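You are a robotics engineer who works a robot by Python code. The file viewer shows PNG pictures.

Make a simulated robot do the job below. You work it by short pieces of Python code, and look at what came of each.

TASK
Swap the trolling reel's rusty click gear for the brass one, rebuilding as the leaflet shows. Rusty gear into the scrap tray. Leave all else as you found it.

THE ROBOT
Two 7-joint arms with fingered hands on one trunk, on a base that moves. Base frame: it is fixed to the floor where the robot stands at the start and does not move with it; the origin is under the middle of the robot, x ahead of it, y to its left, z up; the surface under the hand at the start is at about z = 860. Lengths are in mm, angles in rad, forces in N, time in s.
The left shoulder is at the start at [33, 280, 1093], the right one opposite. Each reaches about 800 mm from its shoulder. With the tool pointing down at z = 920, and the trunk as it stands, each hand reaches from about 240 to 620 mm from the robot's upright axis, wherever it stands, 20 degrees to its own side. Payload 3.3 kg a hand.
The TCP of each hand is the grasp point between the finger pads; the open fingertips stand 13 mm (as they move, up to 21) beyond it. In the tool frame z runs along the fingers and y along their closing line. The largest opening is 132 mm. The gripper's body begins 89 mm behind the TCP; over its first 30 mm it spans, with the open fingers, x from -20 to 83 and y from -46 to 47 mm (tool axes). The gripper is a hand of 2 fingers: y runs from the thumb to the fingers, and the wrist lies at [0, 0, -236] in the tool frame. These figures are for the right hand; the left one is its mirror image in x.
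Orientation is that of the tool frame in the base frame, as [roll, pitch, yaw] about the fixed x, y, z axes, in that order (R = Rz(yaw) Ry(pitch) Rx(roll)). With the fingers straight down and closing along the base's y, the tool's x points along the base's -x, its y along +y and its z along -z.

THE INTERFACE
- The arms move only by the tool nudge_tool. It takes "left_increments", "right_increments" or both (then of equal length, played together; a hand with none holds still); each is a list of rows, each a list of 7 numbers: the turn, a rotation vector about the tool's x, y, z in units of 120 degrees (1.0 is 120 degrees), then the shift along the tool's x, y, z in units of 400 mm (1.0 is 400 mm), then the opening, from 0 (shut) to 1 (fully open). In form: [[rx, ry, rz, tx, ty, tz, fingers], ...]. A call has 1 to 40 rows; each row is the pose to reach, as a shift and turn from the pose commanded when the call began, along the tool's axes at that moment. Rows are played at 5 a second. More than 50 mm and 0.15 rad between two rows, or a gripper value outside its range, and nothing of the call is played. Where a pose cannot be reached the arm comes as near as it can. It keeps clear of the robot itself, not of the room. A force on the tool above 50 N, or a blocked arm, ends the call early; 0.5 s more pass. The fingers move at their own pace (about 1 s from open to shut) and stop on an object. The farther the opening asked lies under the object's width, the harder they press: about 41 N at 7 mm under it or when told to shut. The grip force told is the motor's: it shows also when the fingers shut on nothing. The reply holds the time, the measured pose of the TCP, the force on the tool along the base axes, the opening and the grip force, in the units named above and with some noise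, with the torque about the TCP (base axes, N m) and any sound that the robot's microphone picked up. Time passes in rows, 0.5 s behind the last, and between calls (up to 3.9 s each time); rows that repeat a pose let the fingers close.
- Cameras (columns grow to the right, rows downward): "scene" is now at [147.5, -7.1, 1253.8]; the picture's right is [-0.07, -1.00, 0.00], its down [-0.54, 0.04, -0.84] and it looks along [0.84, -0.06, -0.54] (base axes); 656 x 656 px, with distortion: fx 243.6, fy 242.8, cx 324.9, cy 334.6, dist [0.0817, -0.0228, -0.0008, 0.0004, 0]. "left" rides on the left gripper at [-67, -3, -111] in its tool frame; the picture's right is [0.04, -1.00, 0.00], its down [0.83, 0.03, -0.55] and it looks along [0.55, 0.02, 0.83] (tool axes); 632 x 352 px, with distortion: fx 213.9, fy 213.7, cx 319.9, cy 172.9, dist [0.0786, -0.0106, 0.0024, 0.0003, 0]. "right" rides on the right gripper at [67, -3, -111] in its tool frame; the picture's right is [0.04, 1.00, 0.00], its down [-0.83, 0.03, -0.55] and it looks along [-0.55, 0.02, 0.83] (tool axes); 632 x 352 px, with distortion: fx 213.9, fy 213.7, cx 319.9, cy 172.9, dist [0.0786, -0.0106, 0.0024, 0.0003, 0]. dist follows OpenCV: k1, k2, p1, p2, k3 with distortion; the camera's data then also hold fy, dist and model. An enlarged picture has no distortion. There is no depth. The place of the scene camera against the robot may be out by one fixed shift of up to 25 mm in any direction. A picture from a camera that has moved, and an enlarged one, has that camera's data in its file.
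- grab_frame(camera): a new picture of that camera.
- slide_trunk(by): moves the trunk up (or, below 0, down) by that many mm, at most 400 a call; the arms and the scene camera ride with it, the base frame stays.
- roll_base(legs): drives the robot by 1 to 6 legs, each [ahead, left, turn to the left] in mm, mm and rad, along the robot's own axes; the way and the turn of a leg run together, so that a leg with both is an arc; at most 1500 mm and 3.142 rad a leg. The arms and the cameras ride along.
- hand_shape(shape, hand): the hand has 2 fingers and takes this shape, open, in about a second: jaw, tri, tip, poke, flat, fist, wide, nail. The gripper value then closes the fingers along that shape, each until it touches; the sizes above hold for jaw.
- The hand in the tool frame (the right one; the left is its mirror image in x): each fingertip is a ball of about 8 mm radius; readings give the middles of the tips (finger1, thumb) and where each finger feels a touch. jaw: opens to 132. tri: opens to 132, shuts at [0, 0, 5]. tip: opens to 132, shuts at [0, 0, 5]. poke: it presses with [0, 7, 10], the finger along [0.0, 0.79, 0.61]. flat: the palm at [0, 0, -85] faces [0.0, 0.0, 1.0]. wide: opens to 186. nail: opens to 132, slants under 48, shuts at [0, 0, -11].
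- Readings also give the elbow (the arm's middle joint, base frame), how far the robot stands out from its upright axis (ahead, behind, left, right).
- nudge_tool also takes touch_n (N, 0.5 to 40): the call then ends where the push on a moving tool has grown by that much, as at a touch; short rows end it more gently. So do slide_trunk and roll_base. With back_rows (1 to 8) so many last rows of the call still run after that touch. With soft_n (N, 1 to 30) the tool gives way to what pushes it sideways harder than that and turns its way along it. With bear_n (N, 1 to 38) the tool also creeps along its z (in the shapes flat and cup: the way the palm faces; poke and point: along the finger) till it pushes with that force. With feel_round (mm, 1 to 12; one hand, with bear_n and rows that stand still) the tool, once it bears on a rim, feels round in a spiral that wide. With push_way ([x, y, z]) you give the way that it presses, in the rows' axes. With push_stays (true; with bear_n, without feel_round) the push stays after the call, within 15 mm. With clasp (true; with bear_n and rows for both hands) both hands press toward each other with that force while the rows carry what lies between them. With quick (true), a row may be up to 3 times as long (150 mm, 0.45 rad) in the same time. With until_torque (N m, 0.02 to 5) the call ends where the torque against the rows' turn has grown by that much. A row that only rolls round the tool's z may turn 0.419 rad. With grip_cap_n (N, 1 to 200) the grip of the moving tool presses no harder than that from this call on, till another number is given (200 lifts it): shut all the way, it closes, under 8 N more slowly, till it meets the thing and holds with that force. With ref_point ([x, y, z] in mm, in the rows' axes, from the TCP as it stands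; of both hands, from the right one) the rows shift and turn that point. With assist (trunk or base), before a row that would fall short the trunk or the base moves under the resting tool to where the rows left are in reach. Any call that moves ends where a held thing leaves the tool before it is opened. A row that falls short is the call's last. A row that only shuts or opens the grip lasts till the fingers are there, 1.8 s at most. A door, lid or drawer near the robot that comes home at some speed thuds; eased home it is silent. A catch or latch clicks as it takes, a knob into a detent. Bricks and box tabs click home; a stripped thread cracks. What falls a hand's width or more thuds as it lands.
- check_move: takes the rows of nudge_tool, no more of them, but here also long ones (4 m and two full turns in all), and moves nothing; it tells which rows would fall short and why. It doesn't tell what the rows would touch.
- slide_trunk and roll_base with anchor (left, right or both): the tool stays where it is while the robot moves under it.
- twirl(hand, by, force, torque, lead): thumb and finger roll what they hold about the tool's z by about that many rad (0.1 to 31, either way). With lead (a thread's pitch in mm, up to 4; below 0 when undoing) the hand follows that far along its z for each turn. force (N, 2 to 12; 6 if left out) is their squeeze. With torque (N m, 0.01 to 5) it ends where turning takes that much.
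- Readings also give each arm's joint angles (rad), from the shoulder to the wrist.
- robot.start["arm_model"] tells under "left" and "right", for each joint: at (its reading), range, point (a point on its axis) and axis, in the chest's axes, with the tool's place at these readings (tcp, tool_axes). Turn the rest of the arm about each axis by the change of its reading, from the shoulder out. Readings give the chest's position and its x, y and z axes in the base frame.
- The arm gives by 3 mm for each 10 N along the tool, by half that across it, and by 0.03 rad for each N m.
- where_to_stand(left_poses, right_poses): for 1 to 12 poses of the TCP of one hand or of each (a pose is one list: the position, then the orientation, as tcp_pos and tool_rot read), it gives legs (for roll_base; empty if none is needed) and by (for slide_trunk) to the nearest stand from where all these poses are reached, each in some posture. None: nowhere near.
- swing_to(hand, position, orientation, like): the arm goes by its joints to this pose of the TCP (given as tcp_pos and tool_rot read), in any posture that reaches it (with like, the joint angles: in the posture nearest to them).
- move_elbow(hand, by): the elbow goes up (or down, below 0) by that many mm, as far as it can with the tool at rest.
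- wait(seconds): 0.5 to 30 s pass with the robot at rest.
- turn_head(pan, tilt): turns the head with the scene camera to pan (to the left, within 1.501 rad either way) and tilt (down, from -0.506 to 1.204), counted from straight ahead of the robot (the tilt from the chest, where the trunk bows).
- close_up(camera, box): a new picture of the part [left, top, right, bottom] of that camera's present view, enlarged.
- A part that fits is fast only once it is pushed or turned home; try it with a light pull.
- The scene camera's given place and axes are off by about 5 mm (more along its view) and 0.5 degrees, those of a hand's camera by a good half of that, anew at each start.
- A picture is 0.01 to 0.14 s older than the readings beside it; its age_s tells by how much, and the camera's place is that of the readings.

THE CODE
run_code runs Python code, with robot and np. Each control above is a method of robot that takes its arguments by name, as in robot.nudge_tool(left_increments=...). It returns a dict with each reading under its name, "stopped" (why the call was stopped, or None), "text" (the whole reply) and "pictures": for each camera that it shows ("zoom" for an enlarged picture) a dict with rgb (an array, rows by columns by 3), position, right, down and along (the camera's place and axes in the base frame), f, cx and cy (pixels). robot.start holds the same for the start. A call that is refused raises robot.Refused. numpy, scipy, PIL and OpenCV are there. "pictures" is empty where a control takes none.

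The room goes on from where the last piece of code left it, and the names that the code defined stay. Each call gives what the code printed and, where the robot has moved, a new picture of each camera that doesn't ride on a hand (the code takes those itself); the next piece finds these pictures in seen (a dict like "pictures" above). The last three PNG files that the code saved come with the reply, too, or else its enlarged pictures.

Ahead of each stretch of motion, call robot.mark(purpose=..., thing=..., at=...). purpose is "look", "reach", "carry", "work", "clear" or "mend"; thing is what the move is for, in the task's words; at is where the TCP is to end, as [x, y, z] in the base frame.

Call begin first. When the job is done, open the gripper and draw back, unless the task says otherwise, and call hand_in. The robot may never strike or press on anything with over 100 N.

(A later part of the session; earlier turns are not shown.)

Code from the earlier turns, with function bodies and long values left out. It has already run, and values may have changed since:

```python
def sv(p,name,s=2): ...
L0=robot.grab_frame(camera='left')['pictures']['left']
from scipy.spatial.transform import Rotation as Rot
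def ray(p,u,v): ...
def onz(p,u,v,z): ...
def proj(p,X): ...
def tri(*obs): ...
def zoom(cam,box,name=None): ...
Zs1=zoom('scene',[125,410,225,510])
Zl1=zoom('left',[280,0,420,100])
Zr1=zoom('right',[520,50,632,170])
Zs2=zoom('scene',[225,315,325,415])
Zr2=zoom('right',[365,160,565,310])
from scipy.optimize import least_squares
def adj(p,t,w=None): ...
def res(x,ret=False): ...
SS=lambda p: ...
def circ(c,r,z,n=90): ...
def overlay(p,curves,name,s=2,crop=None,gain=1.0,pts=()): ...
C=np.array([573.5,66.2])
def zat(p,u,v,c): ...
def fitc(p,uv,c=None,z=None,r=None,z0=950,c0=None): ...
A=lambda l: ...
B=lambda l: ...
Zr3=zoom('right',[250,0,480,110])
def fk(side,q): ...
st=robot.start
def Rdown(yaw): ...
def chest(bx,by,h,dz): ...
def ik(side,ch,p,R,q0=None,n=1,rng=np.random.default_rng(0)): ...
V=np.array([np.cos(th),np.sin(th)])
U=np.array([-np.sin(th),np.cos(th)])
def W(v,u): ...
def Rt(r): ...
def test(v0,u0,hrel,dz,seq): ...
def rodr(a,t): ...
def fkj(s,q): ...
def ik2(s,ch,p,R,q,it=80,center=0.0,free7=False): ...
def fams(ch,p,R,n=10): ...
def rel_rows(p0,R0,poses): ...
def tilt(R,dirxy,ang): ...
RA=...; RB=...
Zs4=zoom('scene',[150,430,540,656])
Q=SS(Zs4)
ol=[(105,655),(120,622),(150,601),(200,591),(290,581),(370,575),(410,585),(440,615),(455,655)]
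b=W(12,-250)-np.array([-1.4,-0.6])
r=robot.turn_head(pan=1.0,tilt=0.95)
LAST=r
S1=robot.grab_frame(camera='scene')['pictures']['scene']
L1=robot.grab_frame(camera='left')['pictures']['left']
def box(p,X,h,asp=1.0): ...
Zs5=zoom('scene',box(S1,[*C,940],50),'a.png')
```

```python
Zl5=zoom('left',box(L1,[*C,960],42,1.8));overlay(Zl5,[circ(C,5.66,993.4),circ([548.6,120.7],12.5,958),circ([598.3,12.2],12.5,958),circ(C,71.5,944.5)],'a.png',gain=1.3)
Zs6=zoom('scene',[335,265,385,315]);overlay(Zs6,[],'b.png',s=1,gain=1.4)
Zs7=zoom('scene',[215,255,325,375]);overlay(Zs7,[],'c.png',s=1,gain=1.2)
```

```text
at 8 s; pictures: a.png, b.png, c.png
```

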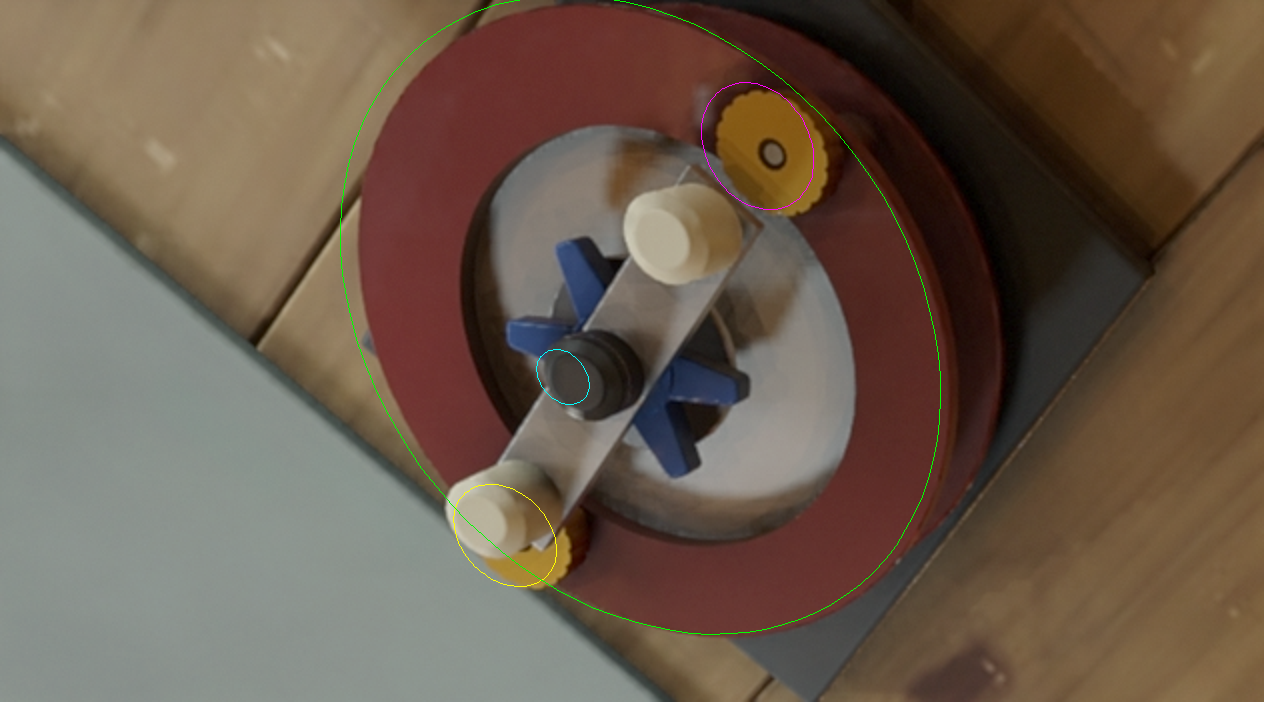

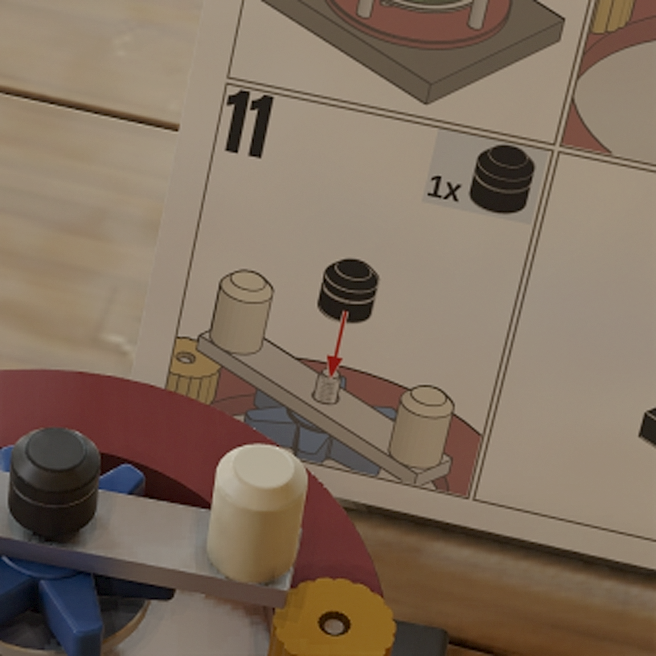

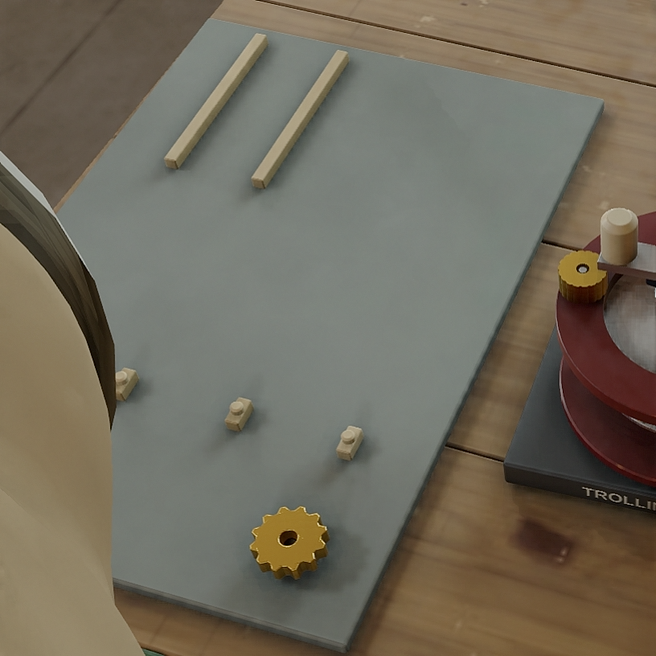

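```python
from scipy.spatial.transform import Slerp
def cur():
    return np.array(LAST['left_tcp_pos'],float),Rt(LAST['left_tool_rot'])
def yaw_of(R): return np.arctan2(R[1,0],R[0,0])
GC=1.0
def show(r):
    keys=['clock','left_tcp_pos','left_tool_rot','left_wrist_force','left_moment','left_gripper_width','left_finger_force','left_fingertips','left_joint angles']
    print('  '+' | '.join(f"{k.replace('left_','')} {r.get(k)}" for k in keys), '| STOP' ,r['stopped'])
    known=('clock','left_tcp','left_tool','left_wrist_force:','left_moment:','left_gripper','left_finger_force','left_fingertips:','left_shape','left_joint','left_elbow','right_','trunk','robot x','stands','chest','head')
    ex=[l for l in r['text'].split('\n') if not l.startswith(known)]
    if ex: print('   >>',' / '.join(ex))
def plan(wps,v=32,w=0.12,start=None,g0=None):
    """wps: (pos, R|None, opening mm|None, blend mm)"""
    p0,R0=start or cur()
    Ps=[p0];Rs=[R0];Gs=[GC if g0 is None else g0];Bs=[0]
    for wp in wps:
        wp=list(wp)+[None]*(4-len(wp))
        Ps.append(np.array(wp[0],float));Rs.append(Rs[-1] if wp[1] is None else wp[1]);Gs.append(Gs[-1] if wp[2] is None else wp[2]/GMAX);Bs.append(wp[3] or 0)
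    n=len(Ps)-1;N=200
    s=np.linspace(0,n,n*N+1);Ps=np.array(Ps)
    X=np.stack([np.interp(s,np.arange(n+1),Ps[:,k]) for k in range(3)],1)
    for i in range(1,n):
        if Bs[i]:
            la,lb=np.linalg.norm(Ps[i]-Ps[i-1]),np.linalg.norm(Ps[i+1]-Ps[i])
            fa,fb=min(.5,Bs[i]/la),min(.5,Bs[i]/lb)
            ia,ib=int(round((i-fa)*N)),int(round((i+fb)*N));a,b=X[ia].copy(),X[ib].copy()
            t=np.r_[np.linspace(0,.5,i*N-ia+1)[:-1],np.linspace(.5,1,ib-i*N+1)][:,None]
            X[ia:ib+1]=(1-t)**2*a+2*t*(1-t)*Ps[i]+t**2*b
    RR=Slerp(np.arange(n+1),Rot.from_matrix(np.array(Rs)))(s);G=np.interp(s,np.arange(n+1),Gs)
    vs=np.broadcast_to(np.array(v,float),(n,));vv=np.repeat(vs,N)
    d=np.maximum(np.linalg.norm(np.diff(X,axis=0),axis=1)/vv,(RR[:-1].inv()*RR[1:]).magnitude()/w)+1e-6
    c=np.r_[0,np.cumsum(d)];T=c[-1]
    K=int(np.ceil(T+1.5)) if T>1 else max(1,int(np.ceil(T*2)))
    sp=np.ones(K)
    if K>=4: sp[0]=.5;sp[-1]=.3;sp[-2]=.7
    elif K>=2: sp[-1]=.6
    idx=np.searchsorted(c,np.cumsum(sp)/sp.sum()*T-1e-9).clip(0,len(c)-1);idx[-1]=len(c)-1
    return p0,R0,[(X[i],RR[i].as_matrix(),G[i]) for i in idx]
GMAX=132.
def play(rows,**kw):
    global LAST,GC
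    r=robot.nudge_tool(left_increments=rows,**kw);LAST=r;GC=rows[-1][6];show(r);return r
def go(wps,v=32,w=0.12,hold=0,check=True,**kw):
    p0,R0,poses=plan(wps,v,w)
    rows=rel_rows(p0,R0,poses+[poses[-1]]*hold)
    if check:
        t=robot.check_move(left_increments=rows)['text'].split('\n')[0]
        if 'every row' not in t: raise RuntimeError(t)
    return play(rows,**kw)
def grip(mm,cap=None,n=1,**kw):
    if cap: kw['grip_cap_n']=cap
    return play([[0,0,0,0,0,0,mm/GMAX]]*n,**kw)
robot.mark(purpose='reach',thing="reel's cap",at=[573,66,988])
LAST=robot.hand_shape(shape='tip',hand='left');show(LAST)
C=np.array([572.5,65.5]);yA=np.radians(-64.5);RA=Rdown(yA)
go([([*C,1120],RA,50,60),([*C,1030],RA,40)])
PICS={}
def snap(name,X=None,h=60,asp=1.8):
    p=robot.grab_frame(camera='left')['pictures']['left']
    z=zoom('left',box(p,X if X is not None else cur()[0],h,asp))
    z['tcp'],z['R']=cur();p['tcp'],p['R']=cur()
    PICS[name]=z;PICS[name+'_full']=p
    return z
z=snap('cap_hover',[*C,970],75);overlay(z,[circ(C,5.66,993.4),circ([548.6,120.7],12.5,958),circ([598.3,12.2],12.5,958),circ(C,71.5,944.5)],'a.png',gain=1.3)
sv(PICS['cap_hover_full'],'b.png')
```

```text
clock 8.8 | tcp_pos [502.3, -129.3, 1327.9] | tool_rot [-3.14, -0.001, 2.814] | wrist_force [0.0, -0.6, -1.0] | moment [0.0, 0.01, 0.0] | gripper_width 132.0 | finger_force 0.1 | fingertips [[-0.1, 73.9, 4.9], [0.1, -74.5, 5.2]] | joint angles [2.698, 0.281, -2.166, 1.592, -1.463, 1.044, -2.115] | STOP None
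  clock 14.6 | tcp_pos [570.7, 66.0, 1031.3] | tool_rot [3.139, 0.002, -1.125] | wrist_force [-0.2, -1.3, 0.2] | moment [0.01, -0.01, 0.0] | gripper_width 39.4 | finger_force 0.0 | fingertips [[0.7, 28.2, 4.5], [-0.1, -28.0, 6.3]] | joint angles [2.061, 1.037, -2.288, 1.868, -1.225, 0.147, -0.028] | STOP None
   >> left joints allow a turn about the tool's z of: [2.967, -2.967]
at 15 s; pictures: scene, a.png, b.png
```

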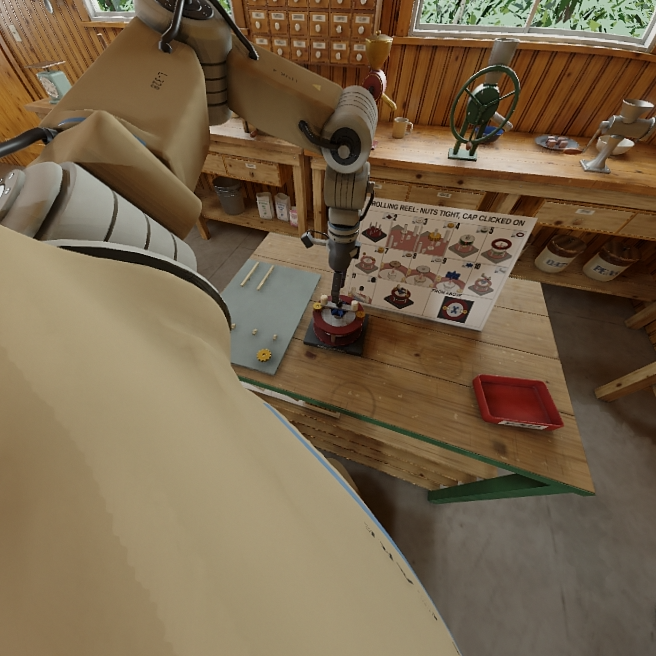

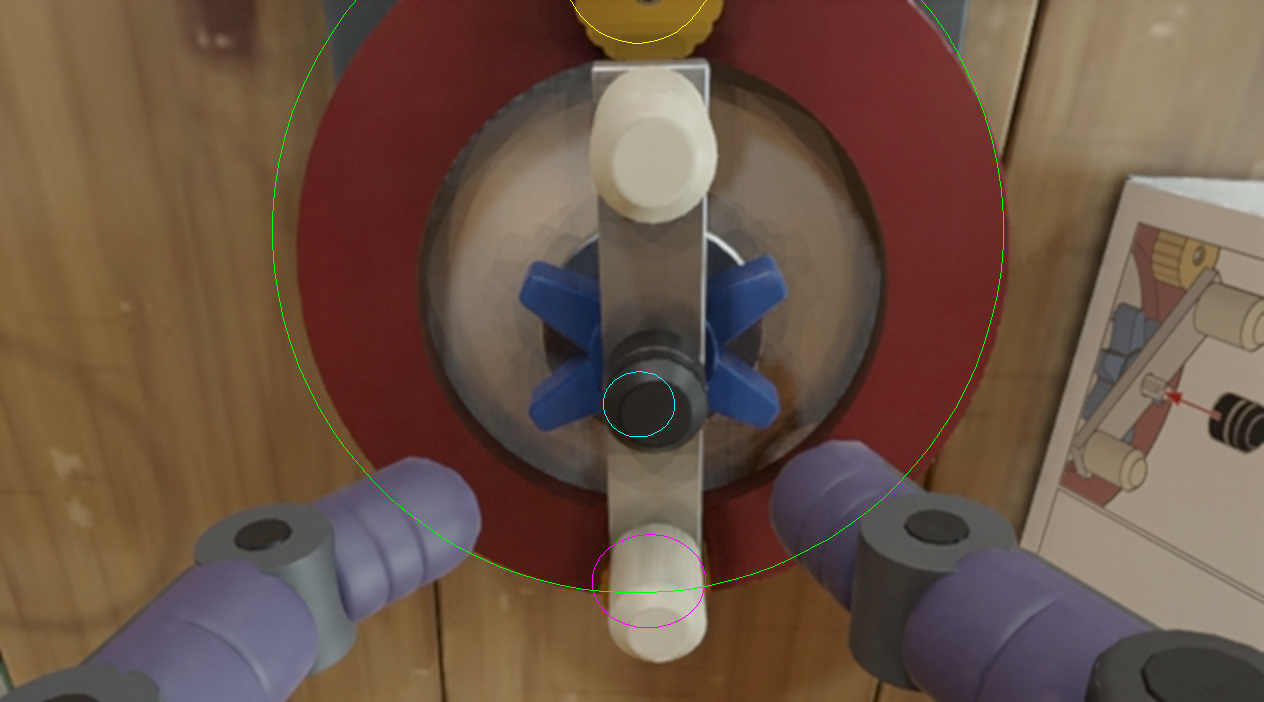

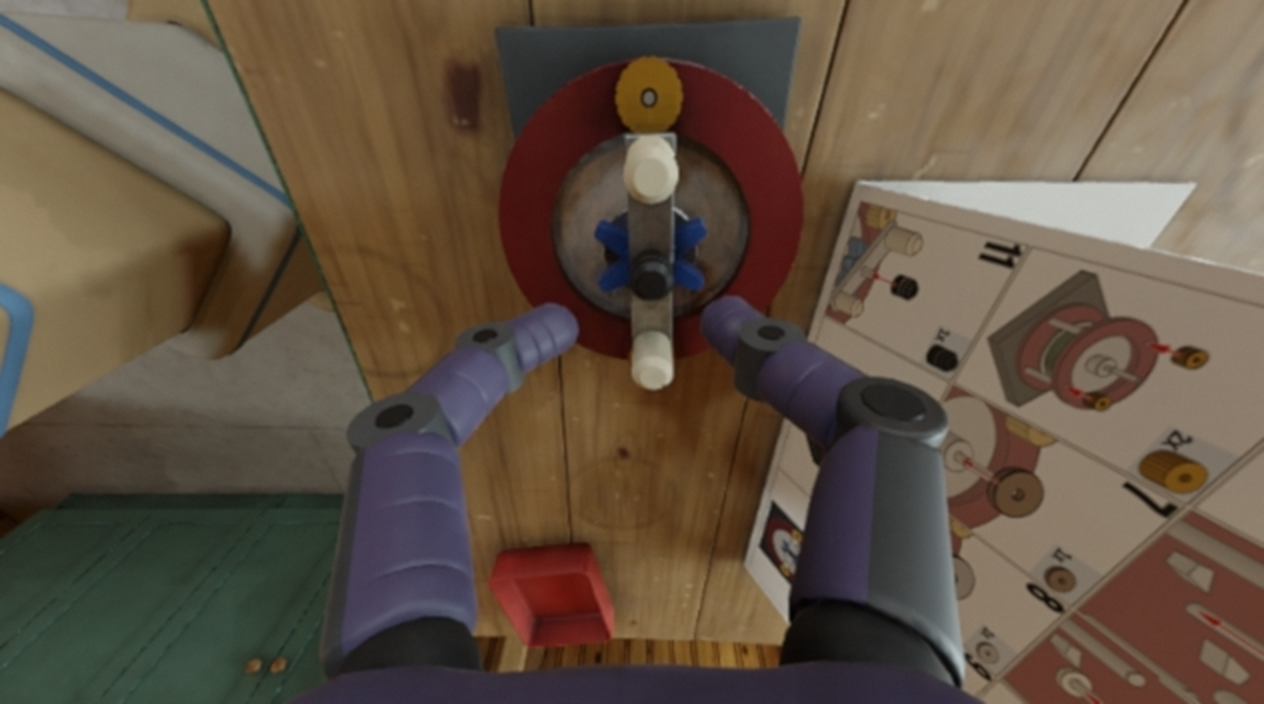

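```python
Lh=PICS['cap_hover_full']
def lz(boxx,name):
    z=zoom('left',boxx); z['tcp'],z['R']=cur(); PICS[name]=z; return z
za=lz([270,20,380,105],'ch_a');zb=lz([270,100,380,200],'ch_b')
zc=lz([235,0,415,200],'ch_c')
overlay(za,[],'a.png',gain=1.2);overlay(zb,[],'b.png',gain=1.6);overlay(zc,[],'c.png',gain=1.3)
for z in (za,zb,zc,Lh): print(z['position'],z['along'],z['f'],z['cx'],z['cy'],z['R'].T@(z['position']-z['tcp']))
```

```text
[ 544.1  128.3 1142. ] [ 0.22 -0.51 -0.83] 923.6 294.4 641.2 [ -67.9    -2.58 -110.57]
[ 544.1  128.3 1142. ] [ 0.22 -0.51 -0.83] 754.8 298.2 255.7 [ -67.9    -2.58 -110.57]
[ 544.1  128.3 1142. ] [ 0.22 -0.51 -0.83] 387.8 307.0 302.0 [ -67.9    -2.58 -110.57]
[ 544.1  128.3 1142. ] [ 0.22 -0.51 -0.83] 213.9 319.9 172.9 [ -67.9    -2.58 -110.57]
at 15 s; pictures: a.png, b.png, c.png
```

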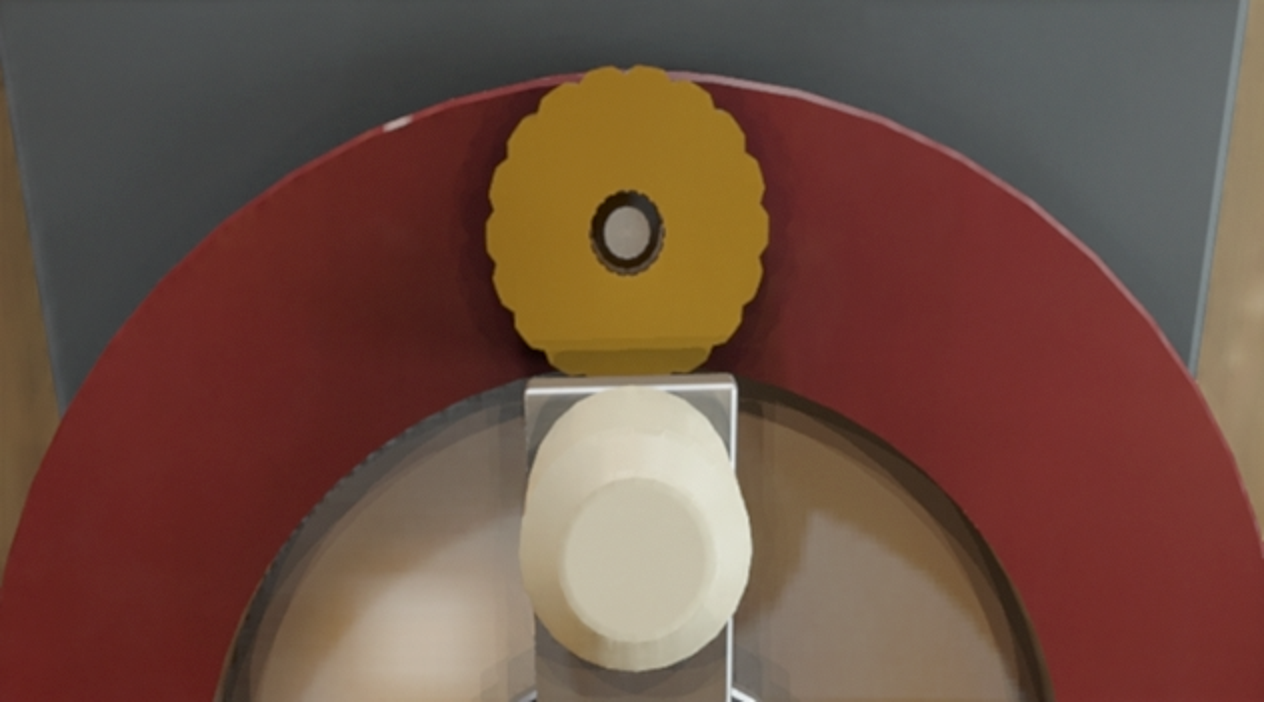

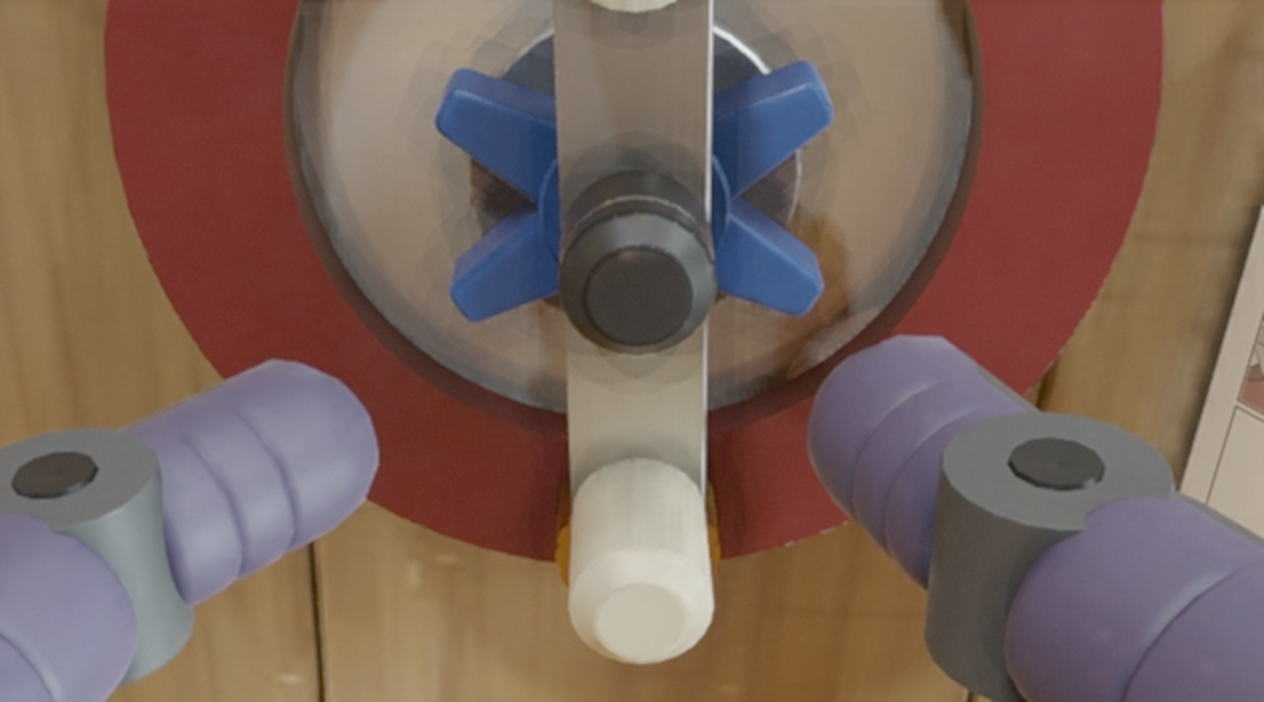

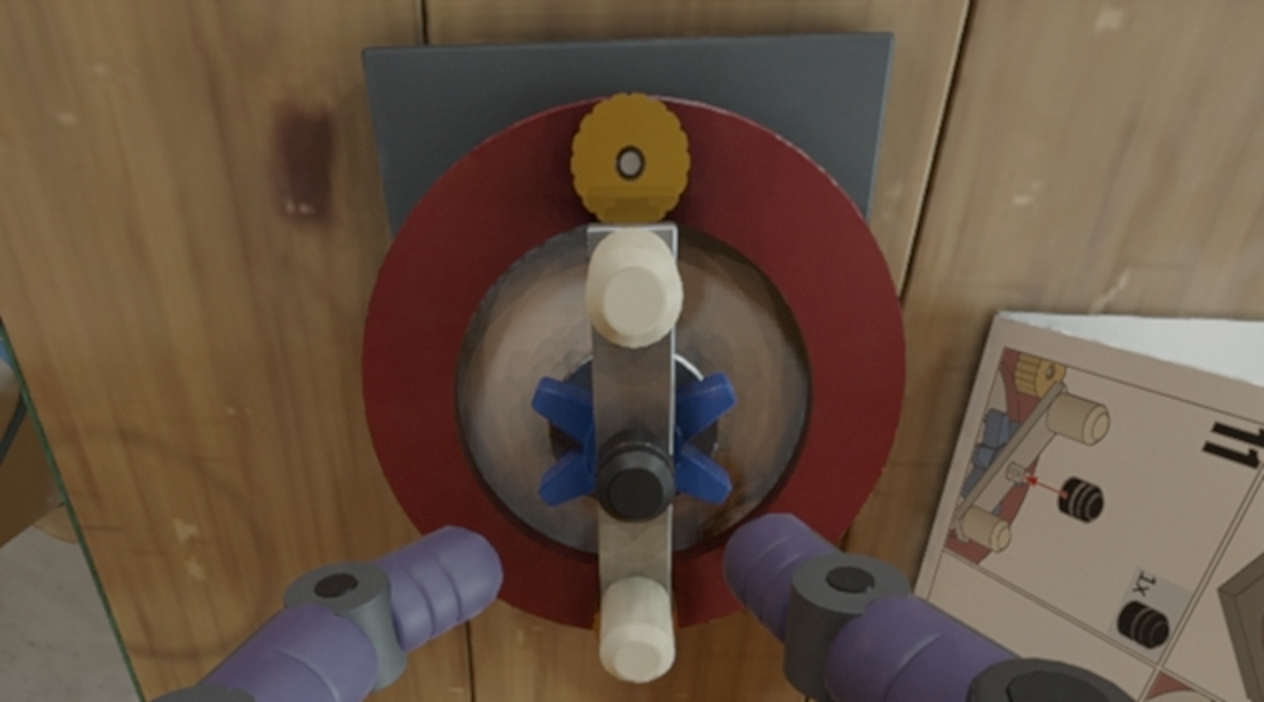

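```python
def camadj(p,t,w,tb=None):
    M=np.array([p['right'],p['down'],p['along']]).T
    M2=M@Rot.from_rotvec(w).as_matrix();q=dict(p)
    q['position']=np.array(p['position'])+M@t+(0 if tb is None else tb);q['right'],q['down'],q['along']=M2.T
    return q
a2=lambda u,v:((u+.5)/2-.5,(v+.5)/2-.5)
OBS=[('l',za,'nutL',a2(627,232)),('l',za,'knobL',a2(637,559)),('l',zb,'cap',a2(637,297)),('l',zb,'knobR',a2(641,620)),
('l',Zl5,'cap',a2(570,379)),('l',Zl5,'knobR',a2(664,238)),('l',Zl5,'knobL',a2(483,519)),('l',Zl5,'nutR',a2(772,154)),
('l',zc,'bFL',a2(363,50)),('l',zc,'bBL',a2(892,34)),('l',Zl5,'bFR',a2(1150,266)),
('s1',Zs5,'cap',(302,253)),('s1',Zs5,'knobL',(204,219)),('s1',Zs5,'knobR',(408,258)),('s1',Zs5,'nutL',(160,284)),('s1',Zs5,'nutR',(442,337.5)),('s1',Zs5,'bFL',(66,516)),
('s0',Zs2,'cap',(283,115)),('s0',Zs2,'knobL',(143,132)),('s0',Zs2,'knobR',(410,66)),('s0',Zs2,'nutL',(100.5,265)),('s0',Zs2,'nutR',(473,161.5)),('s0',Zs2,'bBL',(23,346)),('s0',Zs2,'bFR',(641,451)),
('r',Zr2,'nutL',(459.5,218.5)),('r',Zr2,'nutR',(234,268.5)),
('s0',Zs1,'gear',(412.5,419)),('l',Zl1,'gear',(366.5,241)),('r',Zr1,'gear',(499.5,129)),('s1',Zs7,'gear',(288.5,538)),
('s0',Zs1,'stud1',(412.5,179.5)),('l',Zl1,'stud1',(294,18)),('r',Zr1,'stud1',(433.5,283)),('s1',Zs7,'stud1',(348,437)),
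('s0',Zs1,'stud2',(111.5,281.5)),('l',Zl1,'stud2',(114.5,116.5)),('r',Zr1,'stud2',(616.5,235)),('s1',Zs7,'stud2',(236,407))]
def bundle(OBS,extra=None):
    names=sorted({o[2] for o in OBS});cams=['l','r','s0','s1']
    poses={}
    for o in OBS: poses.setdefault(tuple(np.round(o[1]['position'],0)),len(poses))
    X0=[tri(*[(o[1],*o[3]) for o in OBS if o[2]==n])[0] for n in names]
    nP=len(poses)
    def un(x):
        E={c:(x[6*i:6*i+3],x[6*i+3:6*i+6]) for i,c in enumerate(cams)}
        return E,x[24:24+6*nP].reshape(-1,6),dict(zip(names,x[24+6*nP:].reshape(-1,3)))
    def f(x):
        E,PP,X=un(x);out=[]
        for c,p,n,uv in OBS:
            pe=PP[poses[tuple(np.round(p['position'],0))]]
            out+=list((proj(camadj(p,E[c][0]+pe[:3],E[c][1]+pe[3:]),X[n])-uv)/0.8)
        for c in cams: out+=list(E[c][0]/(2 if c in'lr' else 15))+list(E[c][1]/(0.004 if c in 'lr' else 0.008))
        out+=list((E['s0'][1]-E['s1'][1])/0.002)
        out+=list((PP[:,:3]/0.3).ravel())+list((PP[:,3:]/0.001).ravel())
        out+=[(X['nutL'][2]-X['nutR'][2])/.2,(X['knobL'][2]-X['knobR'][2])/.3,(X['stud1'][2]-X['stud2'][2])/.1,(X['bFL'][2]-X['bBL'][2])/.3,(X['bFL'][2]-X['bFR'][2])/.3]
        out+=list(((X['nutL']+X['nutR'])/2-X['cap'])[:2]/.3)+list(((X['knobL']+X['knobR'])/2-X['cap'])[:2]/.4)
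        if extra: out+=extra(E,X)
        return np.array(out)
    x0=np.r_[np.zeros(24+6*nP),np.ravel(X0)]
    s=least_squares(f,x0,x_scale=np.r_[[1,1,1,.002,.002,.002]*(4+nP),np.ones(3*len(names))])
    E,PP,X=un(s.x);cov=np.sqrt(np.diag(np.linalg.inv(s.jac.T@s.jac)))
    print('cost',s.cost,len(s.fun)-len(x0))
    for c in cams: print(c,E[c][0],E[c][1]*1000)
    print('sd l',cov[:3],cov[3:6]*1000)
    for i,n in enumerate(names): print(n,X[n],cov[24+6*nP+3*i:24+6*nP+3*i+3])
    return E,X,s
E,X,s=bundle(OBS)
print(np.degrees(np.arctan2(*(X['nutR']-X['nutL'])[1::-1])),np.linalg.norm(X['nutR']-X['nutL']),np.degrees(np.arctan2(*(X['knobR']-X['knobL'])[1::-1])),np.linalg.norm(X['knobR']-X['knobL']))
for p in (zb,camadj(zb,*E['l'])): print([ (proj(p,zb['tcp']+zb['R']@np.array(t))+.5)*2 for t in [(0.7,28.2,4.5),(-0.1,-28,6.3),(0.7,20.2,4.5),(-0.1,-20,6.3),(.3,.1,5.4)]])
rr=robot.grab_frame(camera='left');print(rr.keys(),rr['text'],rr['pictures']['left']['position'])
```

```text
cost 52.81946137647584 55
l [ 0.32 -0.79 -3.48] [ 1.65 -2.44 -1.41]
r [-0.34 -1.36  1.91] [ 3.38 -2.03  0.77]
s0 [ 8.57 -4.02 12.14] [  3.     4.67 -10.57]
s1 [14.77 -1.68  4.7 ] [ 3.45  4.24 -8.46]
sd l [0.9  1.05 1.34] [2.37 2.49 2.37]
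bBL [607.8  173.05 877.09] [0.84 0.5  1.82]
bFL [473.56 111.63 877.06] [0.52 0.51 1.8 ]
bFR [544.68 -42.57 876.93] [0.77 0.73 1.8 ]
cap [575.46  65.62 991.06] [0.58 0.59 1.61]
gear [368.57 161.41 883.8 ] [0.53 0.54 1.73]
knobL [558.5  102.93 997.02] [0.59 0.56 1.61]
knobR [592.48  28.1  997.06] [0.59 0.65 1.6 ]
nutL [550.49 120.19 955.44] [0.55 0.49 1.64]
nutR [600.35  10.84 955.61] [0.65 0.67 1.64]
stud1 [434.24 188.   877.13] [0.48 0.54 1.78]
stud2 [409.86 248.74 877.12] [0.48 0.61 1.78]
-65.48519785515937 120.18092208698013 -65.576617835374 82.18033943435557
[array([283.09, 448.53]), array([913.65, 407.83]), array([372.54, 445.33]), array([823.47, 411.09]), array([598.13, 428.2 ])]
[array([291.45, 460.92]), array([906.11, 422.06]), array([378.57, 457.93]), array([818.15, 425.11]), array([598.41, 441.51])]
dict_keys(['stopped', 'text', 'taken', 'pictures']) taken [ 544.1  128.3 1142. ]
at 15 s; pictures: none, as the robot has not moved
```

```python
LL=lambda p:camadj(p,*E['l']); SC=lambda p:camadj(p,*E['s1'])
C=np.array([575.3,65.6]);yA=np.radians(-65.5);RA=Rdown(yA)
go([([*C,1010],RA,34,10),([*C,986.5],RA,30)],v=14)
z=snap('cap_pre',[*C,982],50);overlay(LL(z),[circ(C,5.6,991),circ(C,8.8,987.7),circ(C,8.8,975)],'a.png',gain=1.5,pts=[z['tcp']+z['R']@np.array(t) for t in LAST['left_fingertips']])
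def ssnap(X,h=40,name='b.png',gain=1.4,curves=()):
    z=zoom('scene',box(SC(S1),X,h)); overlay(SC(z),list(curves),name,s=1 if not len(curves) else 2,gain=gain); return z
zz=ssnap([*C,980],40)
```

```text
clock 16.0 | tcp_pos [575.9, 65.2, 986.6] | tool_rot [-3.138, 0.001, -1.143] | wrist_force [0.5, 0.2, -0.6] | moment [-0.01, -0.02, -0.02] | gripper_width 29.7 | finger_force 0.0 | fingertips [[-0.2, 22.8, 5.4], [0.2, -24.4, 4.8]] | joint angles [1.873, 1.025, -2.222, 1.794, -1.155, 0.058, -0.084] | STOP None
   >> left joints allow a turn about the tool's z of: [2.967, -3.142]
at 16 s; pictures: scene, a.png, b.png
```

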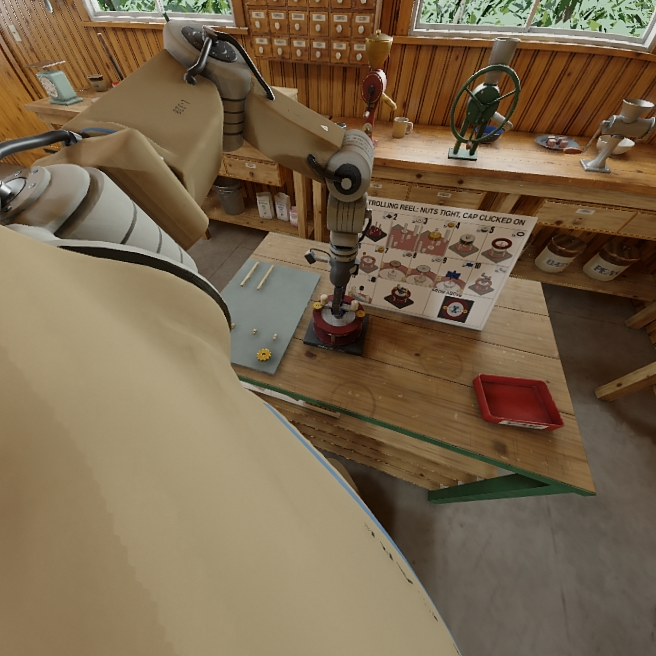

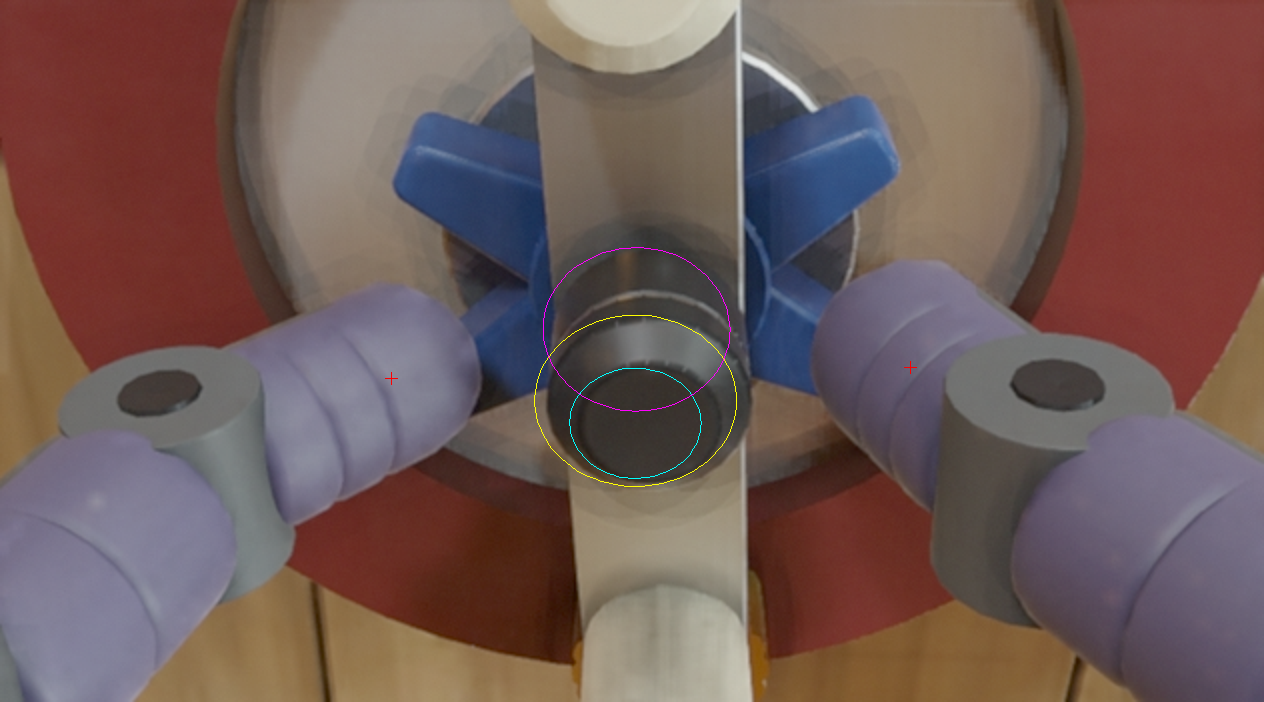

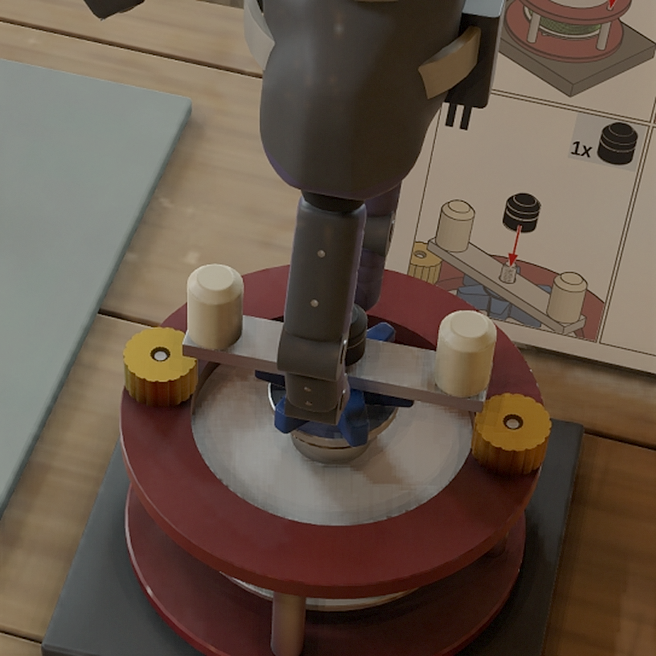

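```python
def mount(p,tcp,R):
    M=np.array([p['right'],p['down'],p['along']]).T
    return R.T@(p['position']-tcp),R.T@M
np.set_printoptions(precision=4)
l=[mount(L0,np.array(st['left_tcp_pos']),Rt(st['left_tool_rot'])),mount(L1,np.array([502.3,-129.3,1327.9]),Rt([-3.14,-0.001,2.814])),mount(za,za['tcp'],za['R']),mount(z,z['tcp'],z['R'])]
for t,M in l: print(t,Rot.from_matrix(l[0][1].T@M).as_rotvec())
print(l[0][1])
np.set_printoptions(precision=2)
print(z['position'],PICS['cap_pre_full']['position'])
print(onz(LL(z),*a2(649,424),991))
```

```text
[ -66.4793   -2.8832 -111.3379] [-0. -0.  0.]
[ -67.1434   -3.8287 -109.1612] [-0.0027 -0.004  -0.0005]
[ -67.9018   -2.5753 -110.5715] [-0.0032 -0.0021  0.0006]
[ -68.0691   -3.6851 -109.8195] [-0.0007 -0.0009  0.0015]
[[ 0.0396  0.8333  0.5514]
 [-0.9992  0.0341  0.0201]
 [-0.002  -0.5518  0.834 ]]
[ 550.7  128.4 1096.5] [ 550.7  128.4 1096.5]
[576.41  66.06 991.  ]
at 16 s; pictures: none, as the robot has not moved
```

```python
REC={}
robot.mark(purpose='work',thing="reel's cap",at=[575,66,1001])
grip(0,cap=28)
REC['cap_grip']=cur()
z=snap('cap_grip',[*C,982],50)
p,R=cur()
r=play([[0,0,0,0,0,-d/400,0] for d in (2,4,6,8,11,14)],touch_n=25)
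z2=snap('cap_up',cur()[0]-[0,0,5],50)
overlay(LL(z),[],'a.png',gain=1.5);overlay(LL(z2),[],'b.png',gain=1.5)
zz=ssnap([*C,960],50,'c.png')
```

```text
clock 17.3 | tcp_pos [576.9, 65.3, 986.4] | tool_rot [-3.138, -0.001, -1.143] | wrist_force [0.6, -3.3, -0.6] | moment [-0.05, -0.01, -0.01] | gripper_width 15.6 | finger_force 14.3 | fingertips [[0.1, 12.9, 4.3], [0.7, -15.0, 4.0]] | joint angles [1.873, 1.025, -2.222, 1.794, -1.152, 0.058, -0.084] | STOP None
   >> left_mean force: [0.09, -0.08, 0.11] / left_touch: [[-2.2, 7.8, 4.0], [-1.3, -8.7, 4.1]] / left joints allow a turn about the tool's z of: [2.967, -3.142]
  clock 18.9 | tcp_pos [576.6, 66.1, 998.0] | tool_rot [-3.136, -0.001, -1.143] | wrist_force [1.3, 0.7, 4.5] | moment [-0.03, -0.02, 0.02] | gripper_width 0.1 | finger_force 0.1 | fingertips [[-0.4, 3.0, 2.7], [0.5, -9.0, 3.6]] | joint angles [1.904, 1.038, -2.21, 1.817, -1.19, 0.068, -0.077] | STOP stopped in row 6 (left hand): the held thing left the tool; the commanded pose is now the measured one
   >> left_touch: [[0.0, -0.4, 11.0], -] / left joints allow a turn about the tool's z of: [2.967, -3.142] / heard: pop / stopped in row 6 (left hand): the held thing left the tool; the commanded pose is now the measured one
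at 19 s; pictures: scene, a.png, b.png, c.png
```

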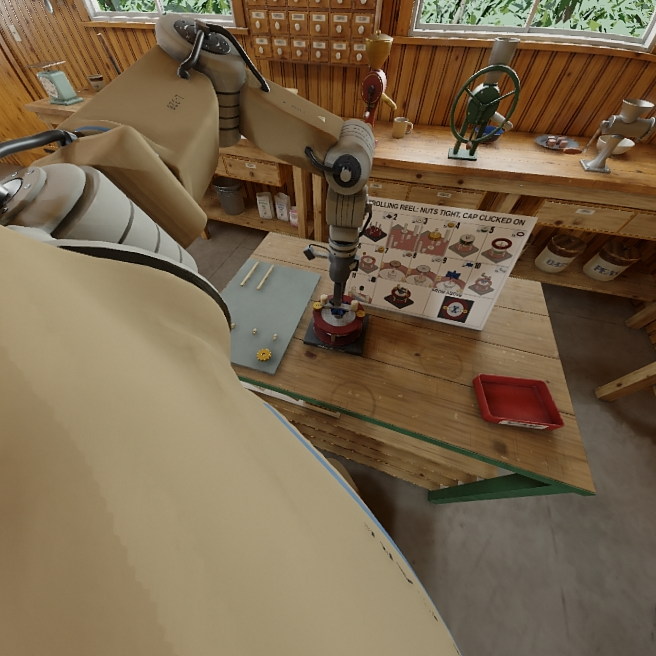

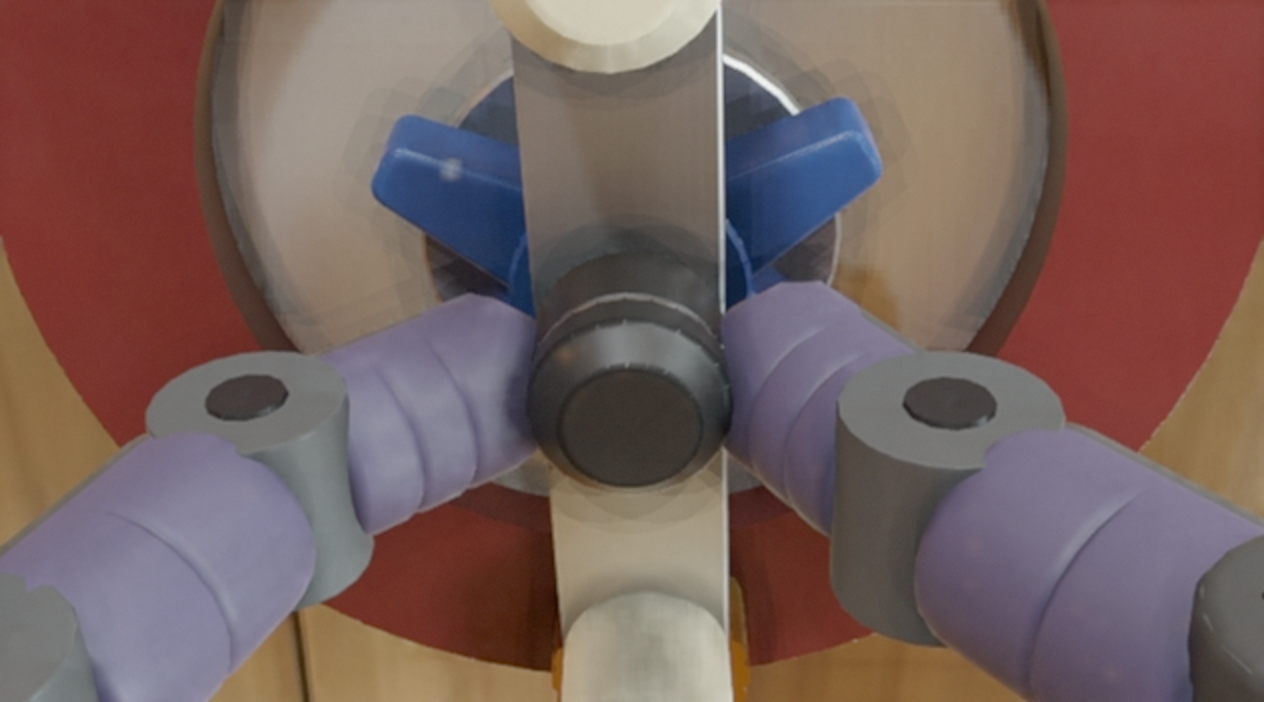

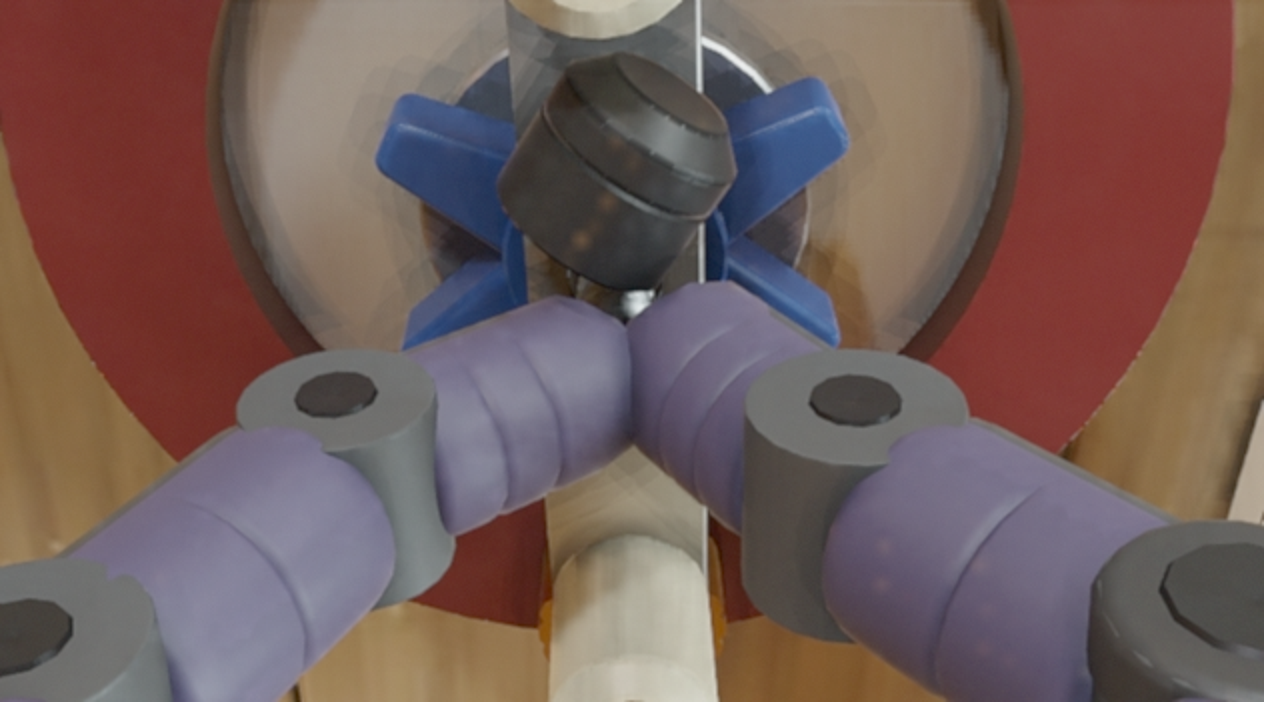

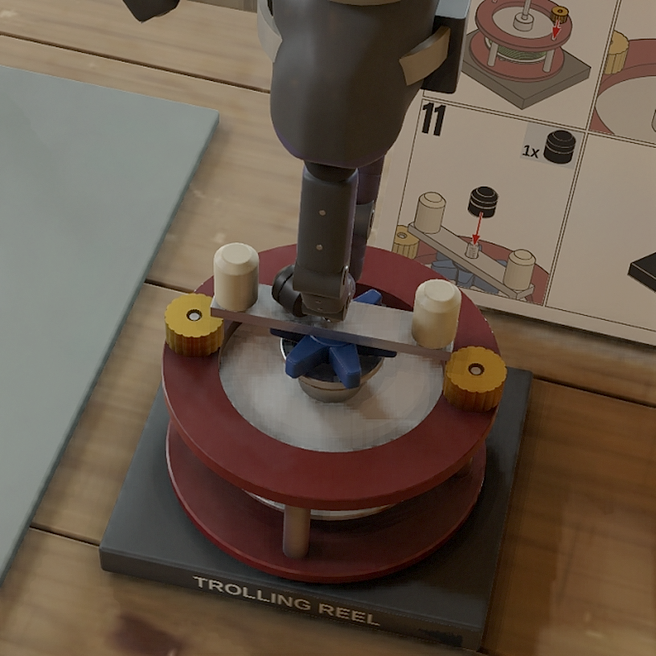

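```python
z3=snap('cap_lost',cur()[0]-[0,0,15],75)
overlay(LL(z3),[],'a.png',gain=1.5)
zz=ssnap([*C,960],50,'b.png')
sv(PICS['cap_lost_full'],'c.png')
```

```text
at 19 s; pictures: a.png, b.png, c.png
```

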